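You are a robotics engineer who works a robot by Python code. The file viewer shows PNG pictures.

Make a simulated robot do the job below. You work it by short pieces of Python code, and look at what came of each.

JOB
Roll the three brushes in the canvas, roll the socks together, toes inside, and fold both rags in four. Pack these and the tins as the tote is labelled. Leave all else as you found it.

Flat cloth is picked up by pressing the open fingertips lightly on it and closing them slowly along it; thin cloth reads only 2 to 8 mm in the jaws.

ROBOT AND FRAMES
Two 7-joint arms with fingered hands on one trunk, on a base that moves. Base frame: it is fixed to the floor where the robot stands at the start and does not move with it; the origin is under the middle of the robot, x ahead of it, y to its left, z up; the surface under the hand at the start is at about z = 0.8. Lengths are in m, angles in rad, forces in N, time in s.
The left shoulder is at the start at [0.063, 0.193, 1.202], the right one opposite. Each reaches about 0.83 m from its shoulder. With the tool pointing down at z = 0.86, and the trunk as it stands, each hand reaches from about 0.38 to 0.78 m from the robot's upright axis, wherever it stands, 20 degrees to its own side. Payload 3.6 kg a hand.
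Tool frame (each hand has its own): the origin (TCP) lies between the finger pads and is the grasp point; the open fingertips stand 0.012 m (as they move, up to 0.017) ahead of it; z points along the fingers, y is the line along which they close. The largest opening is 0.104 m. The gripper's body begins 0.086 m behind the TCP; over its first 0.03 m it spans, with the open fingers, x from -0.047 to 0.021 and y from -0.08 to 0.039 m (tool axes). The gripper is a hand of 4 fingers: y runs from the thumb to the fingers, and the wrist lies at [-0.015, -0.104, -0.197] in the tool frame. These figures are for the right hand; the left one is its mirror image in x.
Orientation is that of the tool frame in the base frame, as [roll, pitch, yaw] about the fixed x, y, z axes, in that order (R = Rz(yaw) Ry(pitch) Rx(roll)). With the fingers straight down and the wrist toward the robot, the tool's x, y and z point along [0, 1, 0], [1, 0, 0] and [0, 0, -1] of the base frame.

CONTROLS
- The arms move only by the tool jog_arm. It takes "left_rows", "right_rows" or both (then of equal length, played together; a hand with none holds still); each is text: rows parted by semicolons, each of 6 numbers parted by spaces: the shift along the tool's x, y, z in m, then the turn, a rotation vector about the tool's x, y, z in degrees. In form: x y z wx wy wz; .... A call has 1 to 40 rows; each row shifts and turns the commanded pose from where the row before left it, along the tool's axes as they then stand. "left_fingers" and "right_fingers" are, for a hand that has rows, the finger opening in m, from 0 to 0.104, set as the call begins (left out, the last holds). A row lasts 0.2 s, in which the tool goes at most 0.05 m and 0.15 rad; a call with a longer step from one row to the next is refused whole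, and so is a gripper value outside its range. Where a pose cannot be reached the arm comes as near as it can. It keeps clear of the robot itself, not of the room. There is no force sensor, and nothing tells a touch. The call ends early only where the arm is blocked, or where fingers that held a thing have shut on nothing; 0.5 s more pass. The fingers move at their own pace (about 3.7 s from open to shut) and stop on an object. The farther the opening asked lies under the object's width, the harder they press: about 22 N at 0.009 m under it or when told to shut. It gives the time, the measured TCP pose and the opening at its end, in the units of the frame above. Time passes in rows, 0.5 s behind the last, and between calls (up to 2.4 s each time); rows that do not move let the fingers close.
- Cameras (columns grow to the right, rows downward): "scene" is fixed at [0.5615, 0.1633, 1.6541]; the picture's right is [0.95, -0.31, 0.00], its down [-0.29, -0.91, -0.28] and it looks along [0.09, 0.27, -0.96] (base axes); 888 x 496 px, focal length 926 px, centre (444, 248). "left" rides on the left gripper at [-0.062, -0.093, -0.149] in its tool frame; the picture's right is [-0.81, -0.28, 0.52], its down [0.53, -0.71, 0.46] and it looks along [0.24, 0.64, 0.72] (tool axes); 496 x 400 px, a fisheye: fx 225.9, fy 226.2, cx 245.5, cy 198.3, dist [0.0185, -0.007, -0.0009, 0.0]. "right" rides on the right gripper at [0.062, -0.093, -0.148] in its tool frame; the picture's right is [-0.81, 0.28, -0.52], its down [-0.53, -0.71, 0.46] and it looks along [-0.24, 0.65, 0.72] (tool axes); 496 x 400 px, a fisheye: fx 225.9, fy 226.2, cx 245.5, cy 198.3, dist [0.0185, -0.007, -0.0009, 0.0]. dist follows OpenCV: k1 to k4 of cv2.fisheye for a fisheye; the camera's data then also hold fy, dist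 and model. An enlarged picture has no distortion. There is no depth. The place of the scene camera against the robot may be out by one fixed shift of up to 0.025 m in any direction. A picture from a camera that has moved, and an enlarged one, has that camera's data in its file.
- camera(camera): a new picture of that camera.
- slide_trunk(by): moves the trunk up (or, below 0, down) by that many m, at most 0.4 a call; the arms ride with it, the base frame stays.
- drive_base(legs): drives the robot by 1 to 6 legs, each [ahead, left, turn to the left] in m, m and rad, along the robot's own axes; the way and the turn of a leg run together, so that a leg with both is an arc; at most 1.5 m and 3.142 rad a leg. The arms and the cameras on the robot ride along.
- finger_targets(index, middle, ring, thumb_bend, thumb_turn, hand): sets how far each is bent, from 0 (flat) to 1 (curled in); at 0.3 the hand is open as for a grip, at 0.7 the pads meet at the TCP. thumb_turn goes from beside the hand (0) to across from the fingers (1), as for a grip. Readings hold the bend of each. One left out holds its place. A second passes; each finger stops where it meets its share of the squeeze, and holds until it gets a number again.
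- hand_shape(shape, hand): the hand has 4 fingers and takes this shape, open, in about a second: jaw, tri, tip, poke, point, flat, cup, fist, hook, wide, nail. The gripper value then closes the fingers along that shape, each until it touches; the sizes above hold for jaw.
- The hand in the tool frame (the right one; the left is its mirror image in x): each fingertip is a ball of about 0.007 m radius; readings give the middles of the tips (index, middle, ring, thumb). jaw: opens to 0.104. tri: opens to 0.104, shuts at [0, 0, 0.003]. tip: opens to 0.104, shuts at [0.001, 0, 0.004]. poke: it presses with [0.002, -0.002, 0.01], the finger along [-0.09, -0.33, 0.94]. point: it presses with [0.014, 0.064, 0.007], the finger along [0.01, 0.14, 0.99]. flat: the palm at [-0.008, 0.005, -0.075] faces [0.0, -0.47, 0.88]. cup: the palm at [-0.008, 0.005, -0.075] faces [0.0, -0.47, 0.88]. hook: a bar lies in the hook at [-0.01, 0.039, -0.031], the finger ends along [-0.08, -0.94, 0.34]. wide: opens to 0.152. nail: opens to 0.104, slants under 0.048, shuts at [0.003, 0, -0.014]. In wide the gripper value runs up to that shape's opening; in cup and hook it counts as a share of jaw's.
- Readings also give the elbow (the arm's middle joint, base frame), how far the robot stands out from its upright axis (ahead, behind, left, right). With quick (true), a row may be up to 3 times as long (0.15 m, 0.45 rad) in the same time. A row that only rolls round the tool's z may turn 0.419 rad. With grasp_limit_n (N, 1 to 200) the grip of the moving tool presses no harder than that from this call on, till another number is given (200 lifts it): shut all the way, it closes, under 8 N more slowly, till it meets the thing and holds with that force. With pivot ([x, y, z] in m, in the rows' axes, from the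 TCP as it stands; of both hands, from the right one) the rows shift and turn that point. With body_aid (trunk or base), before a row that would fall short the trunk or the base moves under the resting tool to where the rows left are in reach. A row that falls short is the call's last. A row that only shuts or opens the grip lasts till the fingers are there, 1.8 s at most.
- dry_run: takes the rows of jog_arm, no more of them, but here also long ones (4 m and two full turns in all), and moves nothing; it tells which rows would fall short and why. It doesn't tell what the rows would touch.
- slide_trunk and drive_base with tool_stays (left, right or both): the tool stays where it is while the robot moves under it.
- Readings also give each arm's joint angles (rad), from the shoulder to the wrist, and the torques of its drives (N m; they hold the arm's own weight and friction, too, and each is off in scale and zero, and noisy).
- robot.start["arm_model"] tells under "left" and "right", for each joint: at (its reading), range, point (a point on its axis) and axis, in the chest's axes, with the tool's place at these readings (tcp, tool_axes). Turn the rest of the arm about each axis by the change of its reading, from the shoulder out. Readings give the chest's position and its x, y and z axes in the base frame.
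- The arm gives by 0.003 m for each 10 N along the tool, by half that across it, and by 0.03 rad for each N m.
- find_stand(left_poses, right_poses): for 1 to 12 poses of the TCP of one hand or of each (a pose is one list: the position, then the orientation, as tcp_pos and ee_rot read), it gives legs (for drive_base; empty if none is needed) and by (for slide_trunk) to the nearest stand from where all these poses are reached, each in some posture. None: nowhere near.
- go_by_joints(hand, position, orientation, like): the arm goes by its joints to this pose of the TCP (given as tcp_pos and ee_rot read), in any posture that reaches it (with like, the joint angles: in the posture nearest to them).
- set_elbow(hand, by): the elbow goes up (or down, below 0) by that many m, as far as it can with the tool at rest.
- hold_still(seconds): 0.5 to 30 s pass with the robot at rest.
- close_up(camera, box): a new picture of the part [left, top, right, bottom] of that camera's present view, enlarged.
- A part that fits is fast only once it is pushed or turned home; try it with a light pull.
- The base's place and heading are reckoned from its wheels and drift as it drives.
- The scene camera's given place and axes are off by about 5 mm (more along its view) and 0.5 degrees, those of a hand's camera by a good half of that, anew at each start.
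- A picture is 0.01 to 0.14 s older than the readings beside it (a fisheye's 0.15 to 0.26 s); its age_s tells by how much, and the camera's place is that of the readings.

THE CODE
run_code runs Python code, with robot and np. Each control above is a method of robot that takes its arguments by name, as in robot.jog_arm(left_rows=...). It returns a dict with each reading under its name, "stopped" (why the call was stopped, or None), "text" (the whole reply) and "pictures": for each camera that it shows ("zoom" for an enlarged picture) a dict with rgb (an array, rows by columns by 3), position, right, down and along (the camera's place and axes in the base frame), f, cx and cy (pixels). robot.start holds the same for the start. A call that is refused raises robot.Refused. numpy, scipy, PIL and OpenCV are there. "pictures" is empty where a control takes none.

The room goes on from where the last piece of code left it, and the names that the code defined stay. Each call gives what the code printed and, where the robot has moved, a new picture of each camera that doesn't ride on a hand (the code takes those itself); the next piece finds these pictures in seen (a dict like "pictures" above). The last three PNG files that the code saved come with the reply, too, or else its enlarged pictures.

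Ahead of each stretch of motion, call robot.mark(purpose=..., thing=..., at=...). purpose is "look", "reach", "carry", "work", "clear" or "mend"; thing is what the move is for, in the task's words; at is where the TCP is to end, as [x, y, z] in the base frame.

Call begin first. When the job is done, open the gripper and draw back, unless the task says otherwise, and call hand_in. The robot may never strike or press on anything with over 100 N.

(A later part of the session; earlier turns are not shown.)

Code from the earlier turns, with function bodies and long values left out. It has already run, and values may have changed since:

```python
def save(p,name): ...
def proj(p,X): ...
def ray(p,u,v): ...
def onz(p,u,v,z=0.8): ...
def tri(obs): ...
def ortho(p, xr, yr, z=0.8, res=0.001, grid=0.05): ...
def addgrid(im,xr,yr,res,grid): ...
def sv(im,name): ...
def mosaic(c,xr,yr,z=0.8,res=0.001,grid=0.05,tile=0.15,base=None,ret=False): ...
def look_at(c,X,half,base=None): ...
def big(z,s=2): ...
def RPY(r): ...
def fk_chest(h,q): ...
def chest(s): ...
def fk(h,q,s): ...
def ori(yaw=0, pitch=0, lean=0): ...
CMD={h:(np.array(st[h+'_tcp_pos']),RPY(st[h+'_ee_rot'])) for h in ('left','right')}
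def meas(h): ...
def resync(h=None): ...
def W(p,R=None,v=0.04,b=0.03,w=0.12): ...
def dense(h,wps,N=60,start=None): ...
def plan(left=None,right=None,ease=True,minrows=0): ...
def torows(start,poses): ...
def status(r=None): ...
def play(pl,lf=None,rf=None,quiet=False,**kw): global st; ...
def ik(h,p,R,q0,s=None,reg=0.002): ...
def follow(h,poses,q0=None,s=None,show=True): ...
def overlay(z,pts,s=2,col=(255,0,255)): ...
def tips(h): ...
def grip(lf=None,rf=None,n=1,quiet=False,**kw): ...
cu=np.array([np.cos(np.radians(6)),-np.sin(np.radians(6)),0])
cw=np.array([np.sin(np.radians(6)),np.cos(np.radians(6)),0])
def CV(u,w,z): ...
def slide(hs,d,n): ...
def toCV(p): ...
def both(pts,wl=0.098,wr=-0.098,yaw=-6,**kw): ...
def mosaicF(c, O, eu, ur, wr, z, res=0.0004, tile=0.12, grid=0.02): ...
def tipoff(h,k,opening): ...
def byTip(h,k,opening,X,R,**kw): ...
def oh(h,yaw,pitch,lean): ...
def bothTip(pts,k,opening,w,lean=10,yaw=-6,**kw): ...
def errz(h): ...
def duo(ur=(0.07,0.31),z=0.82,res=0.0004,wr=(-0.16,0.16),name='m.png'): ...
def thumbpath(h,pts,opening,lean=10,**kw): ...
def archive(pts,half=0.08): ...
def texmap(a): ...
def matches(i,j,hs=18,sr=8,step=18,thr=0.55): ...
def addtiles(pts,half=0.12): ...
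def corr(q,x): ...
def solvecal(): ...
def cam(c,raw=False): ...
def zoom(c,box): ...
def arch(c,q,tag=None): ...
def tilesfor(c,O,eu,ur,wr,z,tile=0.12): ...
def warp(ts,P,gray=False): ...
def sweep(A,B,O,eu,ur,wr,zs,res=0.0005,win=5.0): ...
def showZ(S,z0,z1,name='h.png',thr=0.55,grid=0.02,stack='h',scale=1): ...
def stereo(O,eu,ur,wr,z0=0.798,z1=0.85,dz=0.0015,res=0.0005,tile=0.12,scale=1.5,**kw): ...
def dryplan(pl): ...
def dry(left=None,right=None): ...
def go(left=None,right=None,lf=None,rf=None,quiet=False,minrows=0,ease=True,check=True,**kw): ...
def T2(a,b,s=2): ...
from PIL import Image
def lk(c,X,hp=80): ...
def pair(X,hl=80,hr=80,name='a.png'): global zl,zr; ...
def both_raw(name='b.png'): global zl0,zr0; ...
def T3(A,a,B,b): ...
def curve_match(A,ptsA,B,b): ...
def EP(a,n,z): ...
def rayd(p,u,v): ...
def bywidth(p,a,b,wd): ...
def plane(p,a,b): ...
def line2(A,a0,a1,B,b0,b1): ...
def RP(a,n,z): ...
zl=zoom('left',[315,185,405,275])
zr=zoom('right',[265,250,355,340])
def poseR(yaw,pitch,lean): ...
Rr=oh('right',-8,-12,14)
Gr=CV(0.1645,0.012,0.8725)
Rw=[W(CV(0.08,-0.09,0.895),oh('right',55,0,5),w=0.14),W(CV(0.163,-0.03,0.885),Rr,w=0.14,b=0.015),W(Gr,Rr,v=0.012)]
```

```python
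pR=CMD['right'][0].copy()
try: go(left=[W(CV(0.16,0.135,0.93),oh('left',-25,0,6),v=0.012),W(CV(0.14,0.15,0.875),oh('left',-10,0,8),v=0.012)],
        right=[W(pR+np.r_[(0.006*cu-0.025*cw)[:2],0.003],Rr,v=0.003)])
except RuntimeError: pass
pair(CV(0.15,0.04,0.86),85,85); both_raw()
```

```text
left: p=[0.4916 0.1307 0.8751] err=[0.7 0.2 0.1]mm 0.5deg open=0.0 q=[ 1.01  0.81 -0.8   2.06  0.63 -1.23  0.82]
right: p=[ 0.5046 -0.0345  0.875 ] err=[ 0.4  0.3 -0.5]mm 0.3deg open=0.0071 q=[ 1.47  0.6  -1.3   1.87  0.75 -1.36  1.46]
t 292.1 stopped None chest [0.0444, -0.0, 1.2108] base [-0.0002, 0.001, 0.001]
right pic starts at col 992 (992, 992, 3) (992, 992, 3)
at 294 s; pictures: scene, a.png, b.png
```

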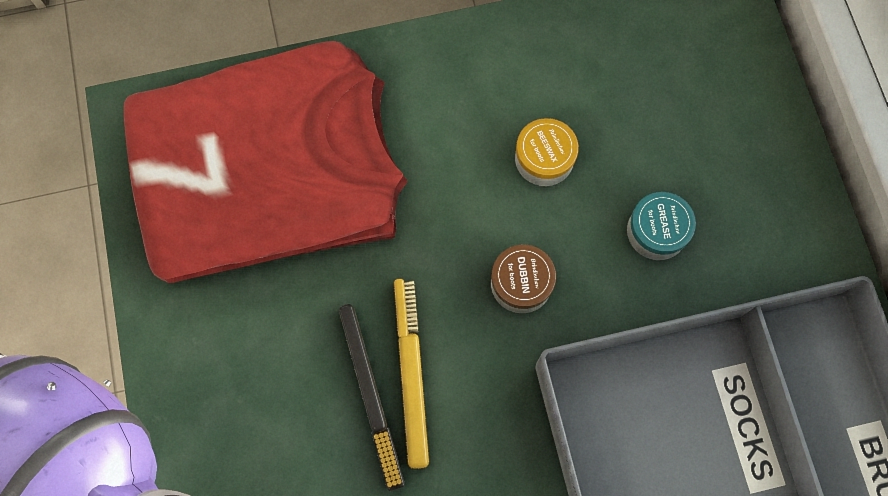

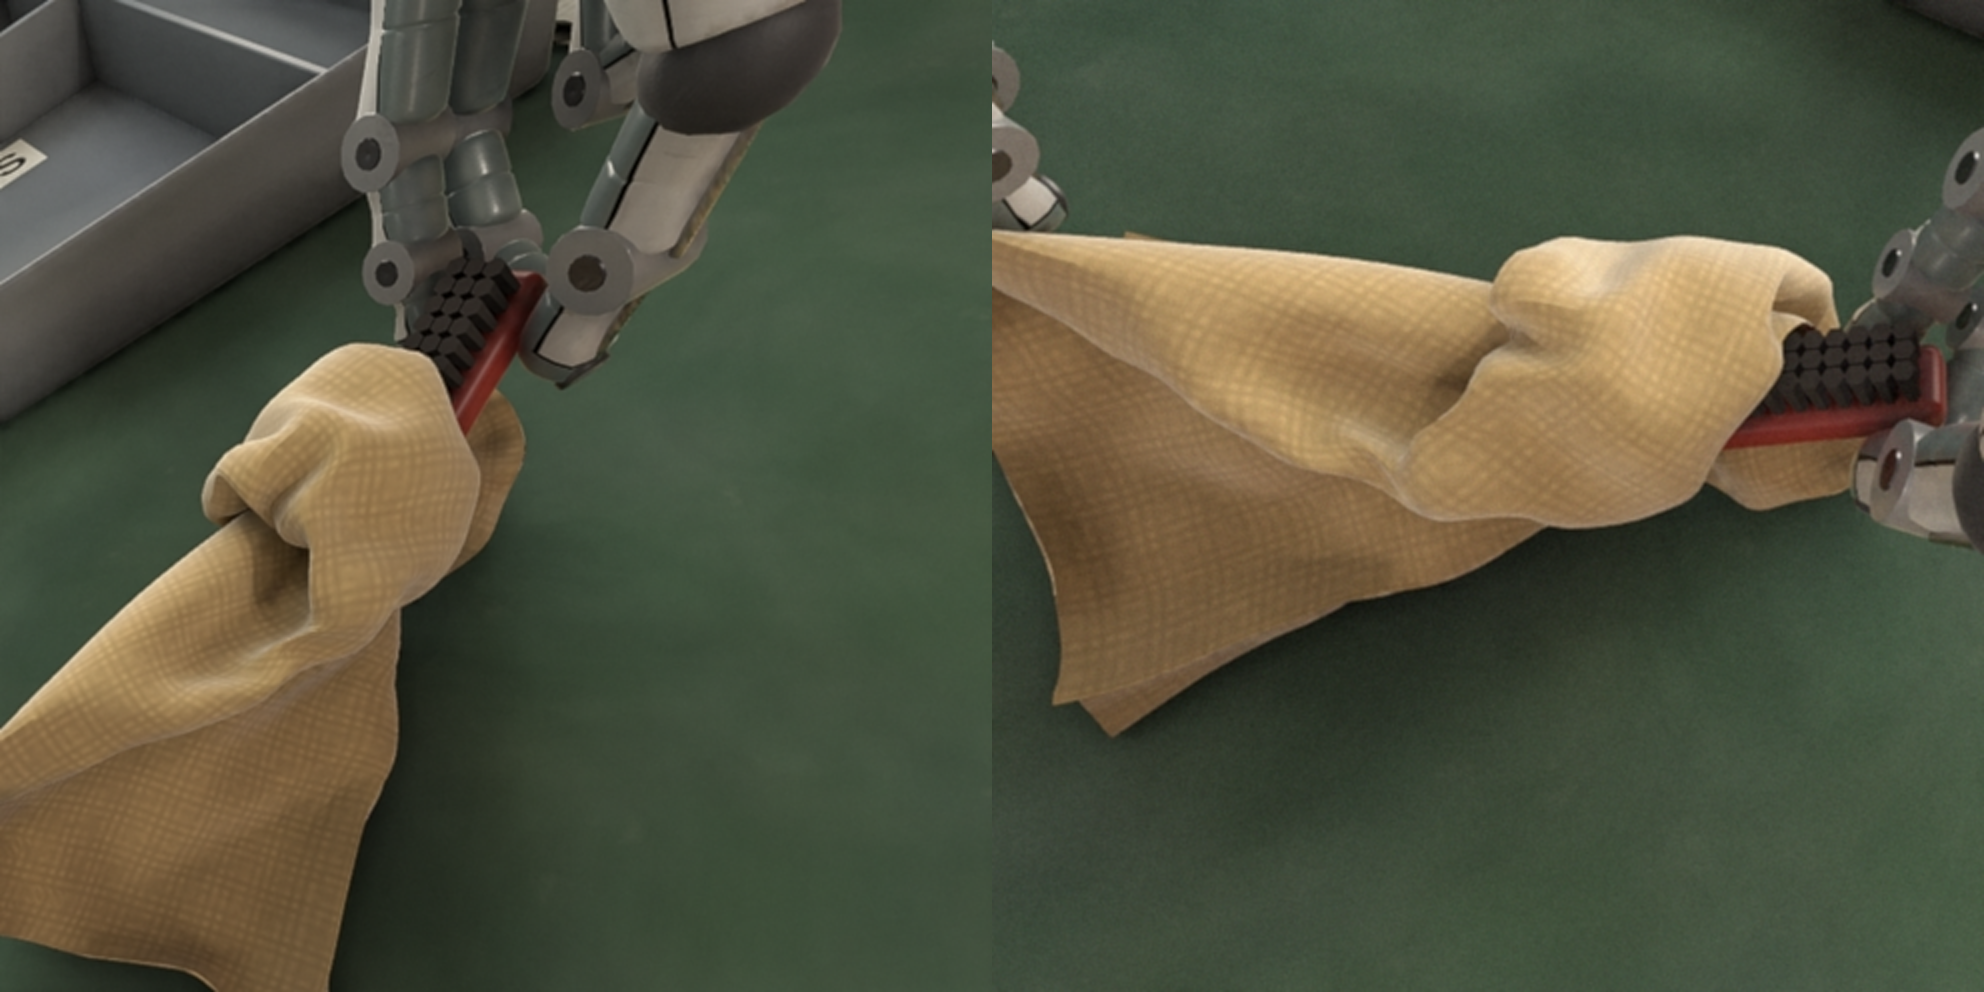

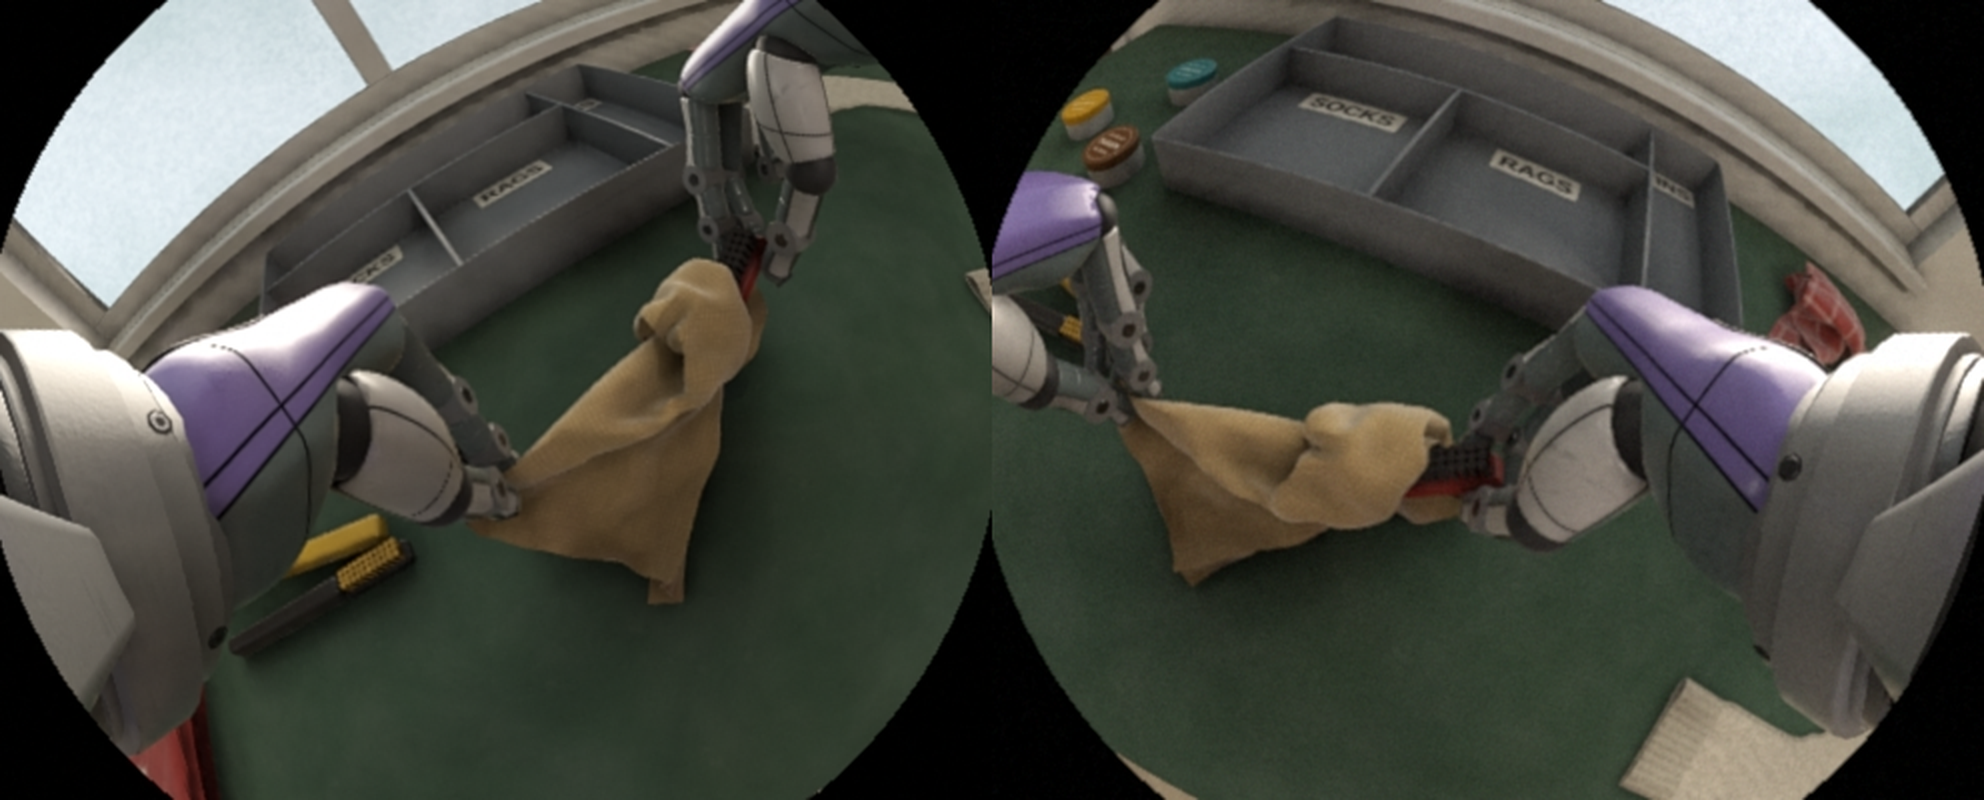

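```python
pR=CMD['right'][0].copy()
try: go(right=[W(pR+np.r_[(0.012*cu-0.058*cw)[:2],0.004],Rr,v=0.008)])
except RuntimeError: pass
pair(CV(0.15,0.0,0.86),85,85); both_raw()
```

```text
STOPPED stopped in row 8 (right hand): the held thing left the tool; the commanded pose is now the measured one
left: p=[0.4916 0.1308 0.8751] err=[0.7 0.3 0.1]mm 0.5deg open=0.0 q=[ 1.01  0.81 -0.8   2.06  0.63 -1.23  0.82]
right: p=[ 0.51   -0.0878  0.8786] err=[-0.1  5.9 -0.9]mm 0.3deg open=0.0 q=[ 1.47  0.74 -1.27  1.9   0.82 -1.28  1.37]
t 298.6 stopped stopped in row 8 (right hand): the held thing left the tool; the commanded pose is now the measured one chest [0.0444, -0.0, 1.2109] base [-0.0002, 0.001, 0.001]
right pic starts at col 992 (992, 992, 3) (992, 992, 3)
at 299 s; pictures: scene, a.png, b.png
```

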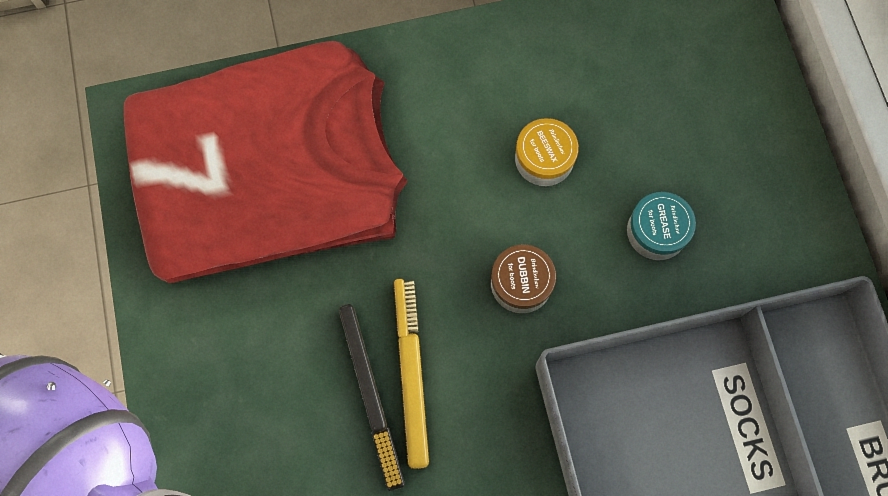

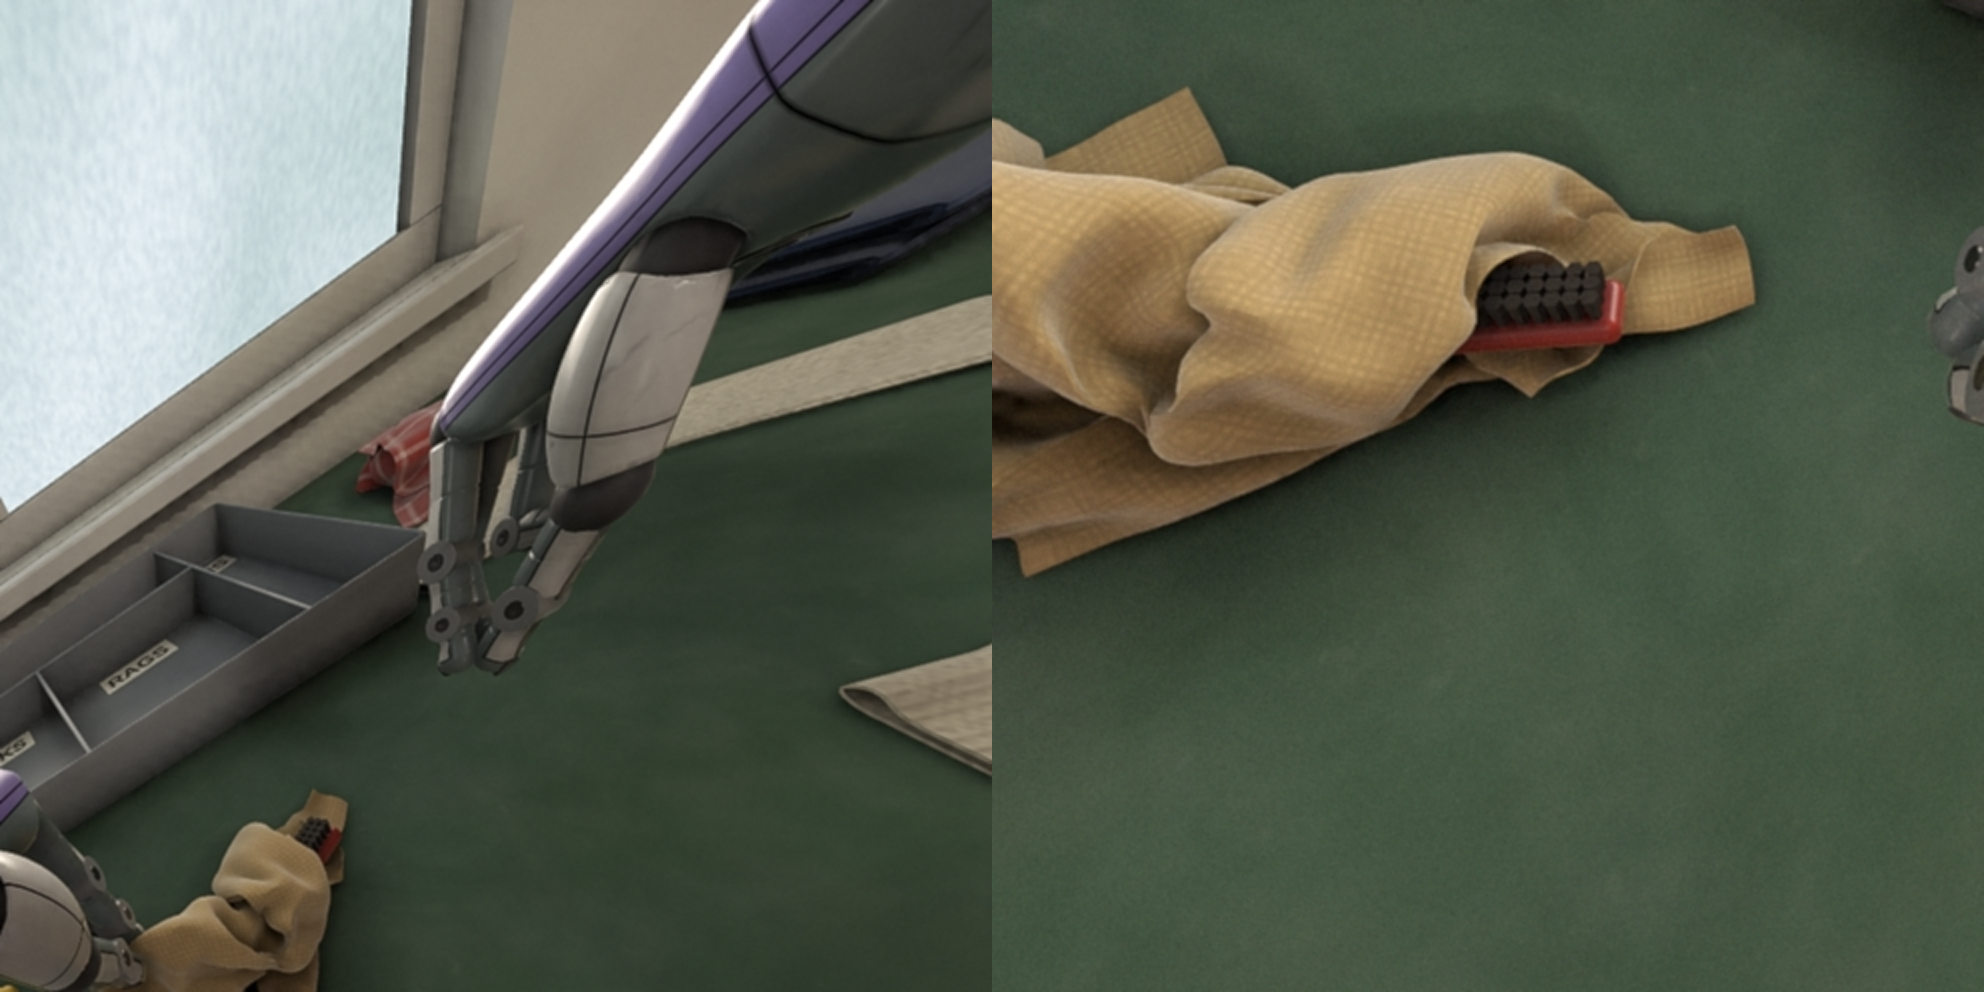

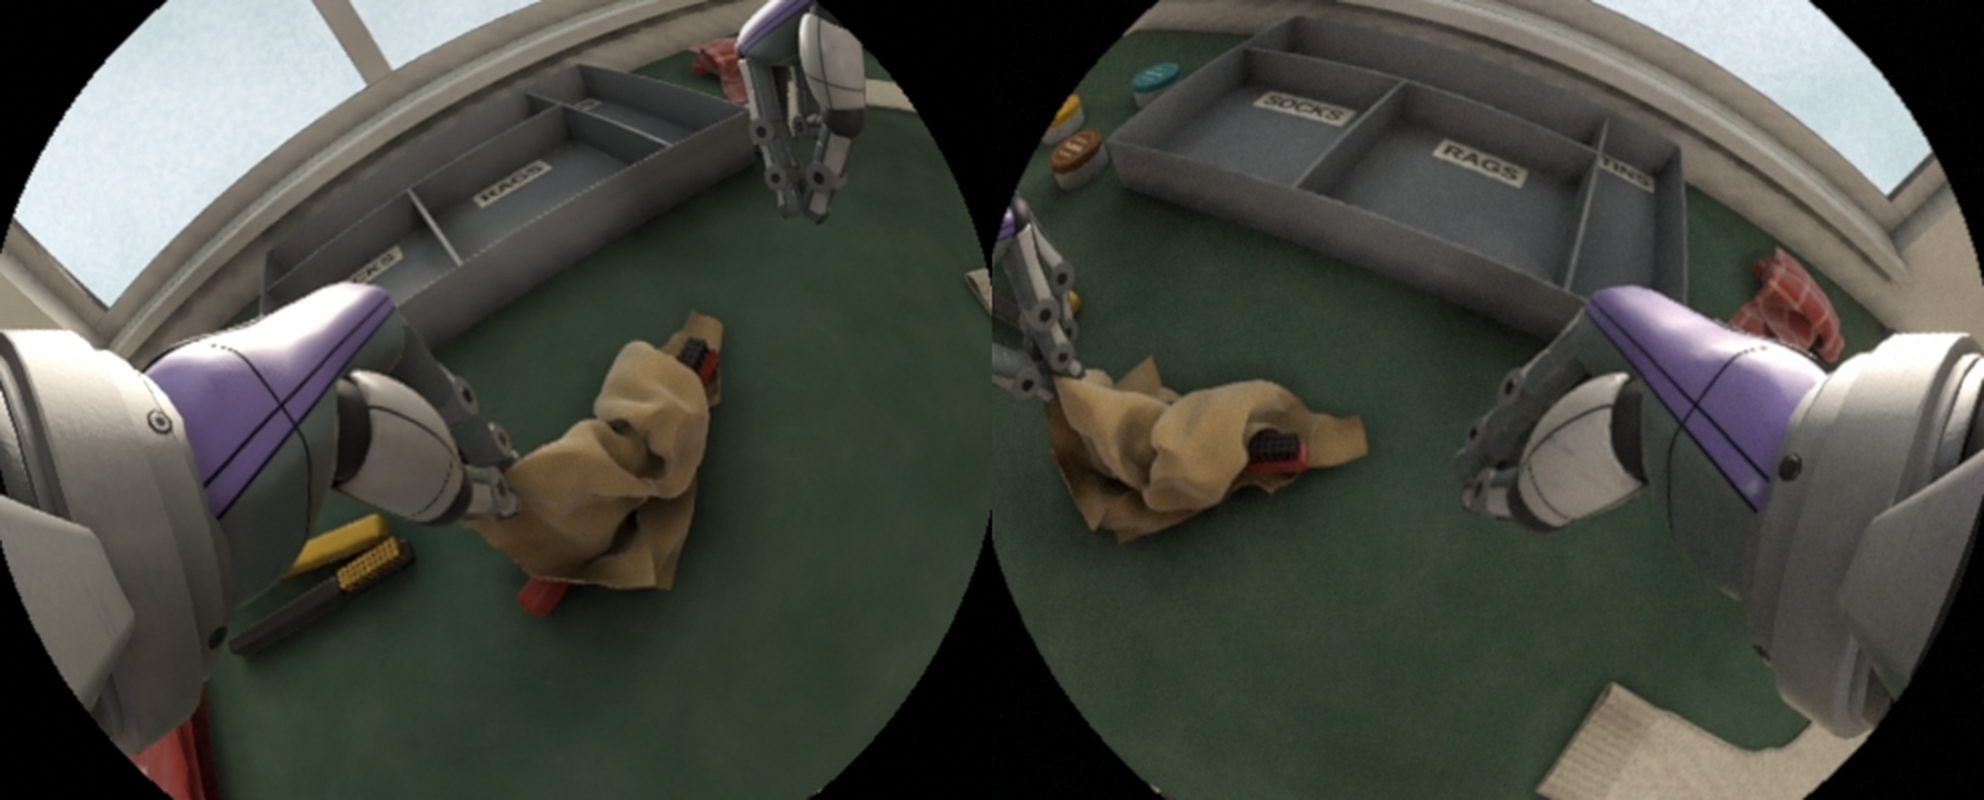

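```python
robot.mark(purpose='mend',thing='canvas',at=[0.50,0.09,1.04])
try: go(left=[W([0.495,0.105,0.95],oh('left',-10,5,8),v=0.02),W([0.49,0.115,1.035],oh('left',-10,15,12),v=0.02)],right=[W([0.47,-0.08,0.87],oh('right',15,15,25),v=0.02)],rf=0.04)
except RuntimeError: pass
pair(np.array([0.49,0.10,0.92]),85,90); both_raw()
```

```text
left: p=[0.4899 0.1152 1.0352] err=[-0.1  0.2  0.2]mm 0.2deg open=0.0 q=[ 1.17  0.86 -0.62  2.34  0.72 -1.36  0.93]
right: p=[ 0.4698 -0.0801  0.8706] err=[-0.2 -0.1  0.6]mm 0.4deg open=0.0399 q=[ 1.16  1.02 -1.24  2.1   0.37 -0.55  1.26]
t 301.2 stopped None chest [0.0445, -0.0, 1.2105] base [-0.0002, 0.001, 0.001]
right pic starts at col 992 (992, 992, 3) (992, 992, 3)
at 302 s; pictures: scene, a.png, b.png
```

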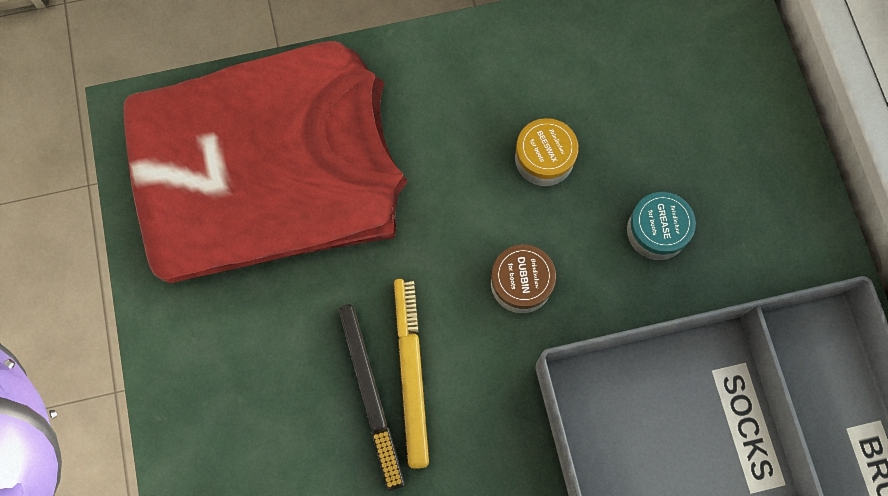

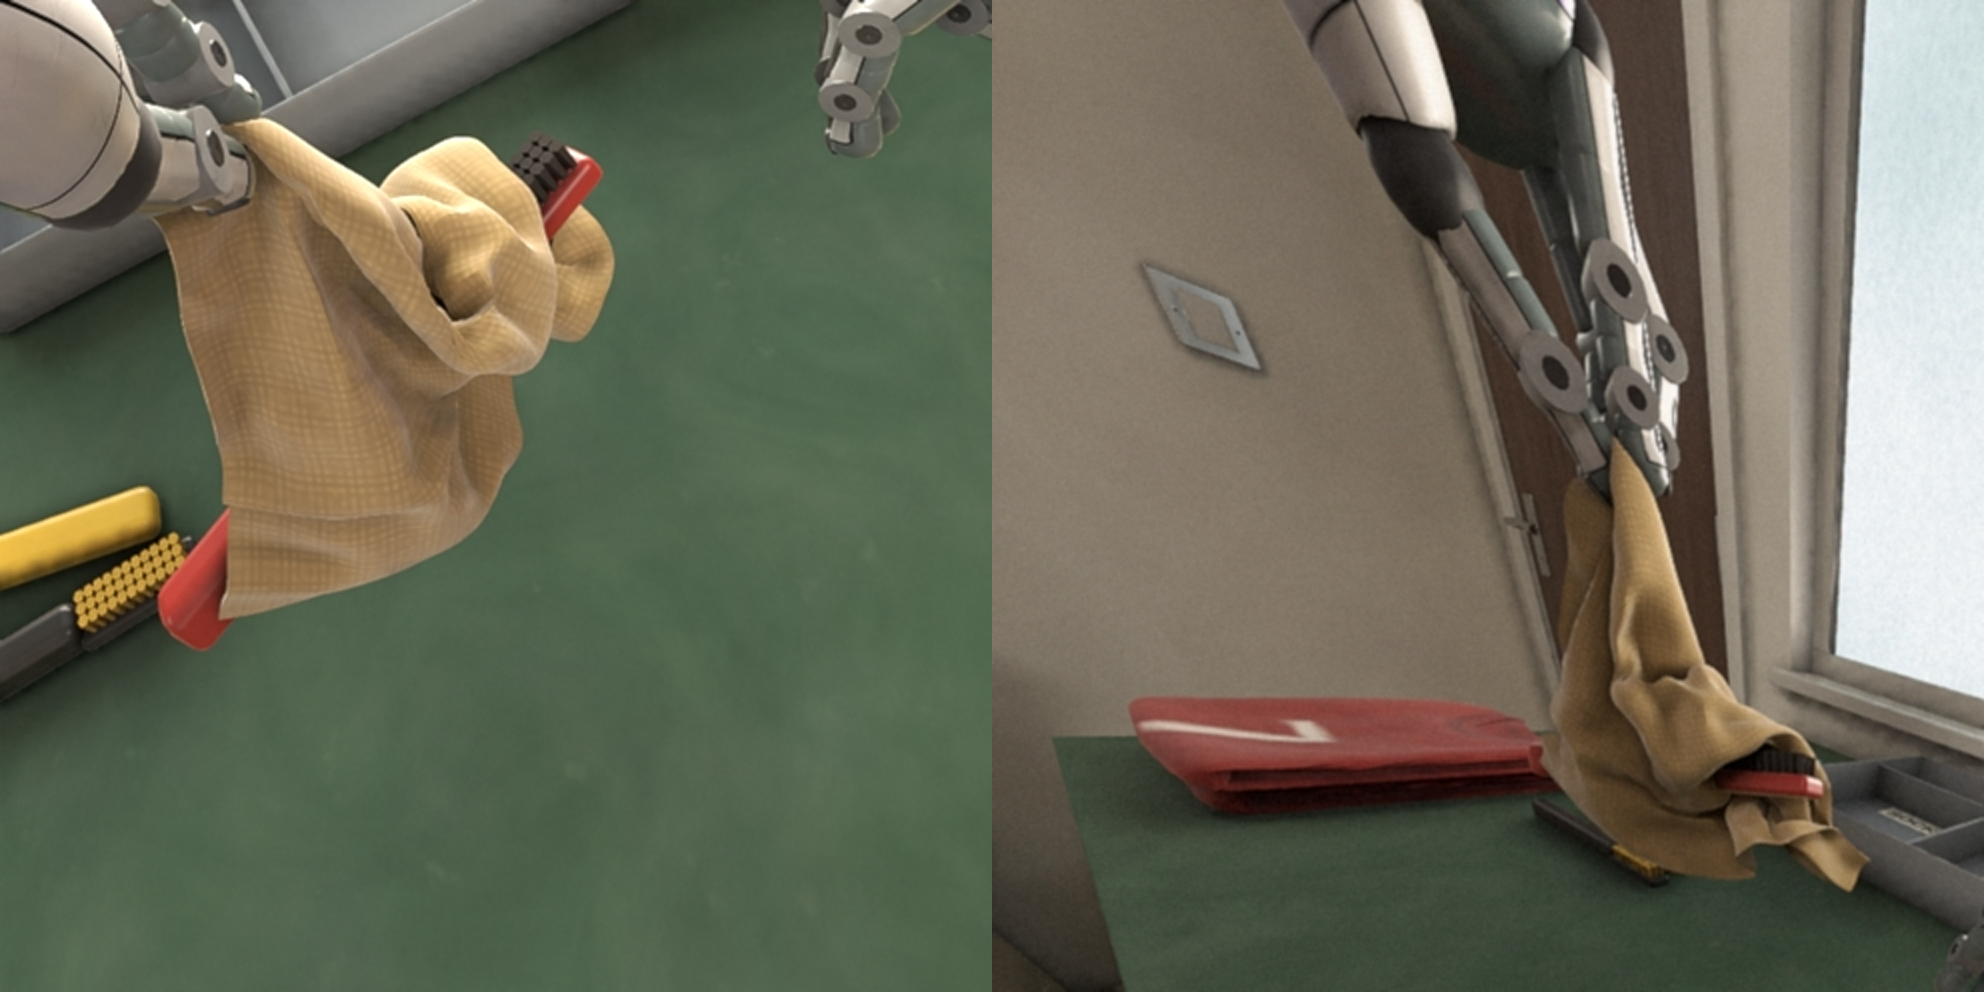

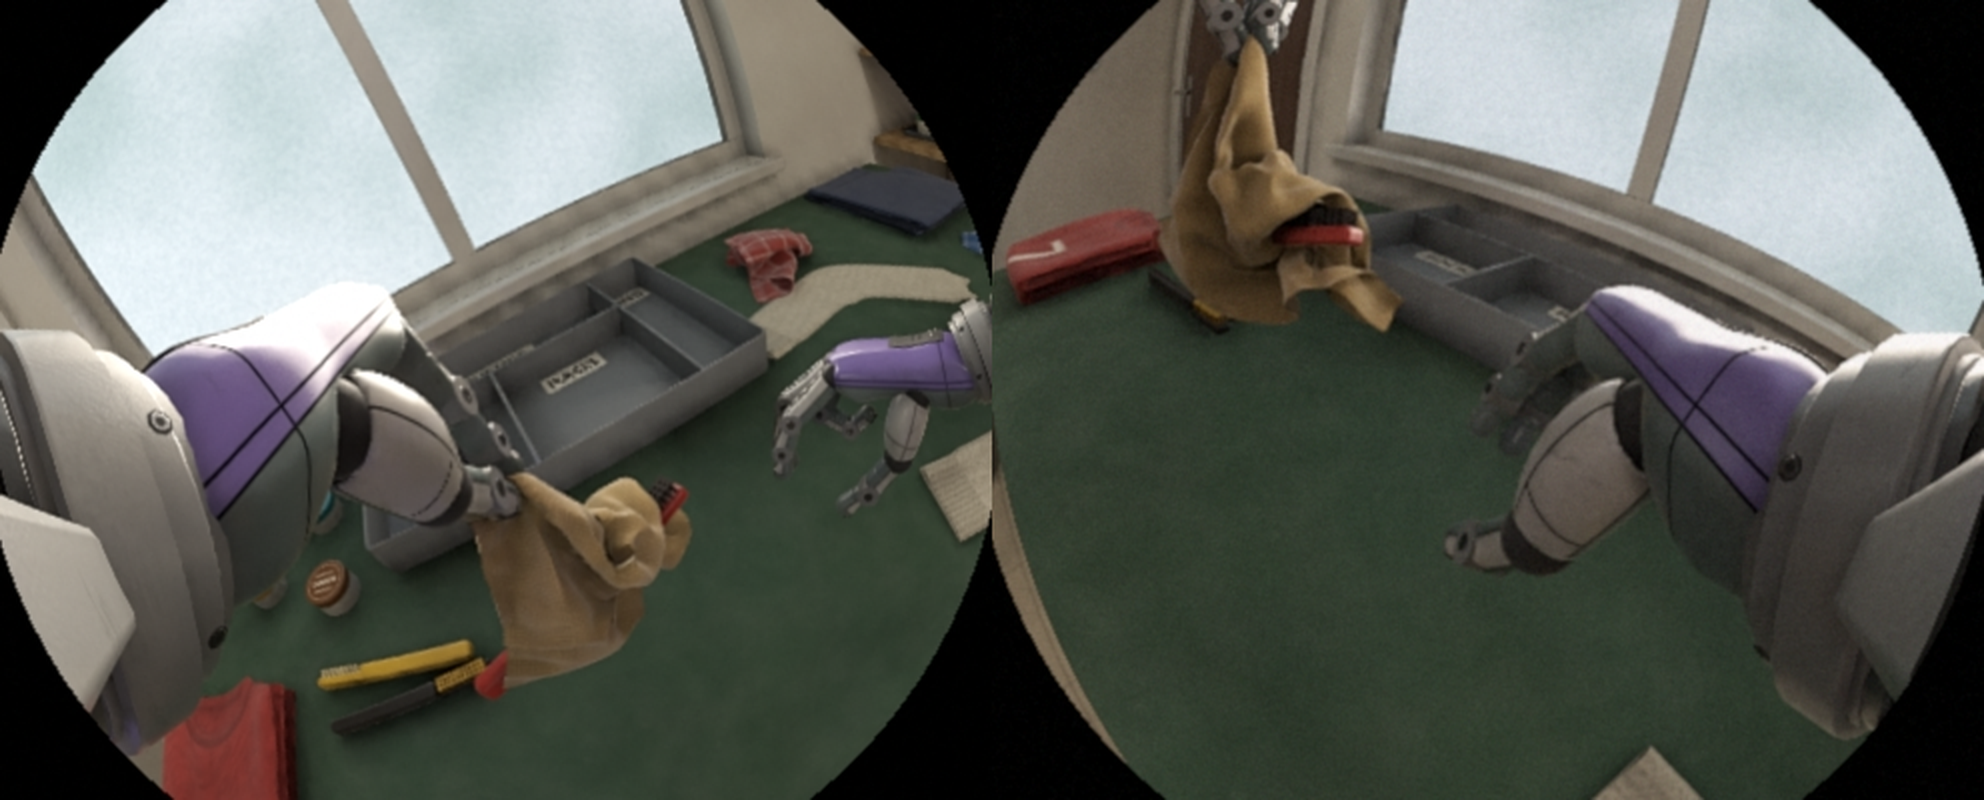

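```python
zr=zoom('right',[85,45,215,175]); zl=zoom('left',[232,225,357,350])
Image.fromarray(np.hstack([np.array(big(zl)),np.array(big(zr))]).astype(np.uint8)).save('a.png')
```

```text
at 302 s; pictures: a.png
```

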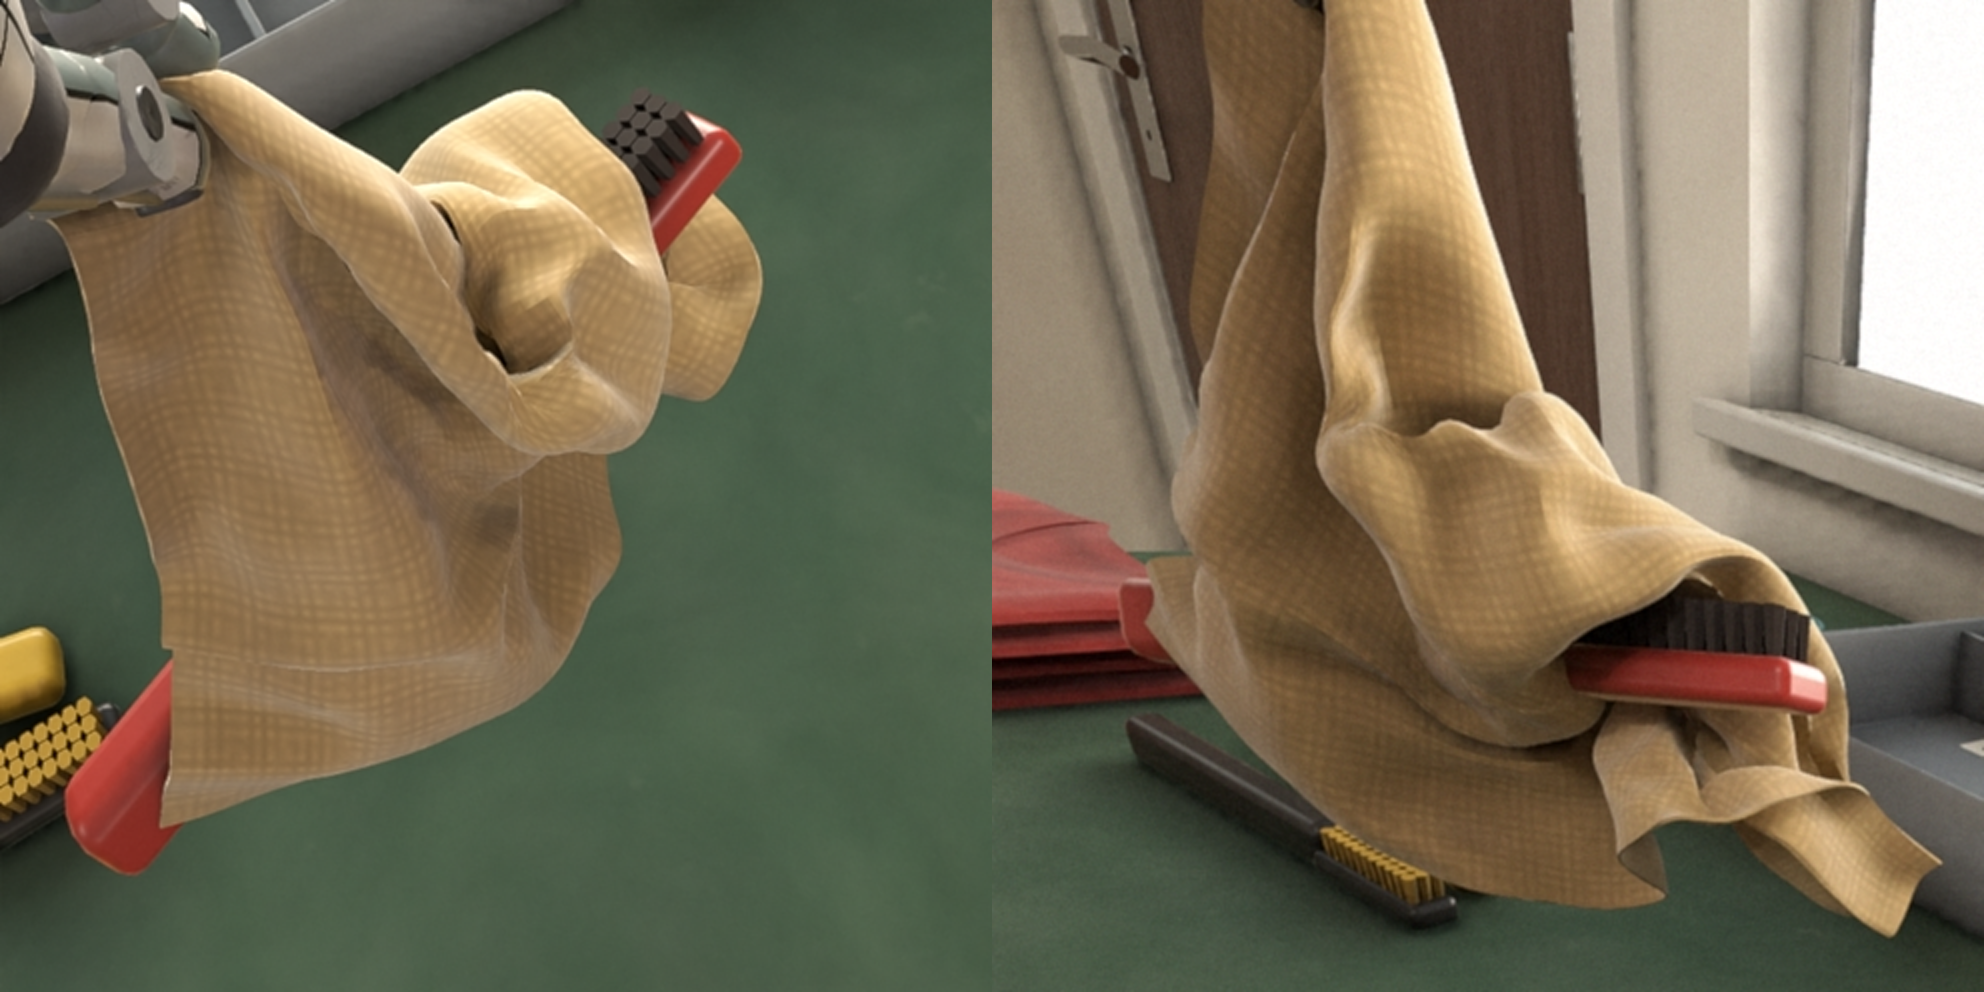

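```python
def TB(A,a,B,b):
    X,e=tri([(A,a[0]/2,a[1]/2),(B,b[0]/2,b[1]/2)]); return np.round(X,4),np.round(e,4)
print('tip near top',TB(zl,(728,135),zr,(795,668)))
print('tip far top',TB(zl,(692,114),zr,(830,678)))
print('bristle near',TB(zl,(666,108),zr,(790,612)))
print('near edge at cloth',TB(zl,(652,225),zr,(610,655)))
print('handle end',TB(zl,(105,845),zr,(130,620)))
print('hood far edge',TB(zl,(545,93),zr,(790,580)))
```

```text
tip near top (array([0.4948, 0.0249, 0.9432]), array([0.0007, 0.0007]))
tip far top (array([0.5045, 0.0254, 0.94  ]), array([0.0008, 0.0008]))
bristle near (array([0.5011, 0.032 , 0.9506]), array([0.0005, 0.0005]))
near edge at cloth (array([0.4821, 0.0501, 0.9425]), array([0.0052, 0.0052]))
handle end (array([0.4633, 0.1864, 0.9096]), array([0.001, 0.001]))
hood far edge (array([0.5171, 0.0471, 0.9513]), array([0.0002, 0.0002]))
at 302 s; pictures: none, as the robot has not moved
```

```python
robot.mark(purpose='mend',thing='red brush',at=[0.45,0.02,0.92])
Lw=[W([0.54,0.085,1.015],oh('left',-72,15,12),v=0.01,w=0.09)]
Rw=[W([0.425,-0.045,0.945],oh('right',128,0,0),w=0.14)]
print(dry(Lw,Rw))
go(left=Lw,right=Rw)
st=robot.hand_shape(shape='jaw',hand='right')
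pair(np.array([0.48,0.05,0.92]),80,80); both_raw()
```

```text
True
left: p=[0.5398 0.0848 1.0152] err=[-0.2 -0.2  0.2]mm 0.2deg open=0.0 q=[ 1.43  0.61 -0.68  1.45  1.72 -1.38 -0.62]
right: p=[ 0.4245 -0.0452  0.9453] err=[-0.5 -0.2  0.3]mm 0.2deg open=0.0399 q=[ 1.97  0.62 -1.7   1.66  2.15 -1.22 -1.34]
t 305.1 stopped None chest [0.0444, 0.0001, 1.2107] base [-0.0002, 0.001, 0.001]
right pic starts at col 992 (992, 992, 3) (992, 992, 3)
at 308 s; pictures: scene, a.png, b.png
```

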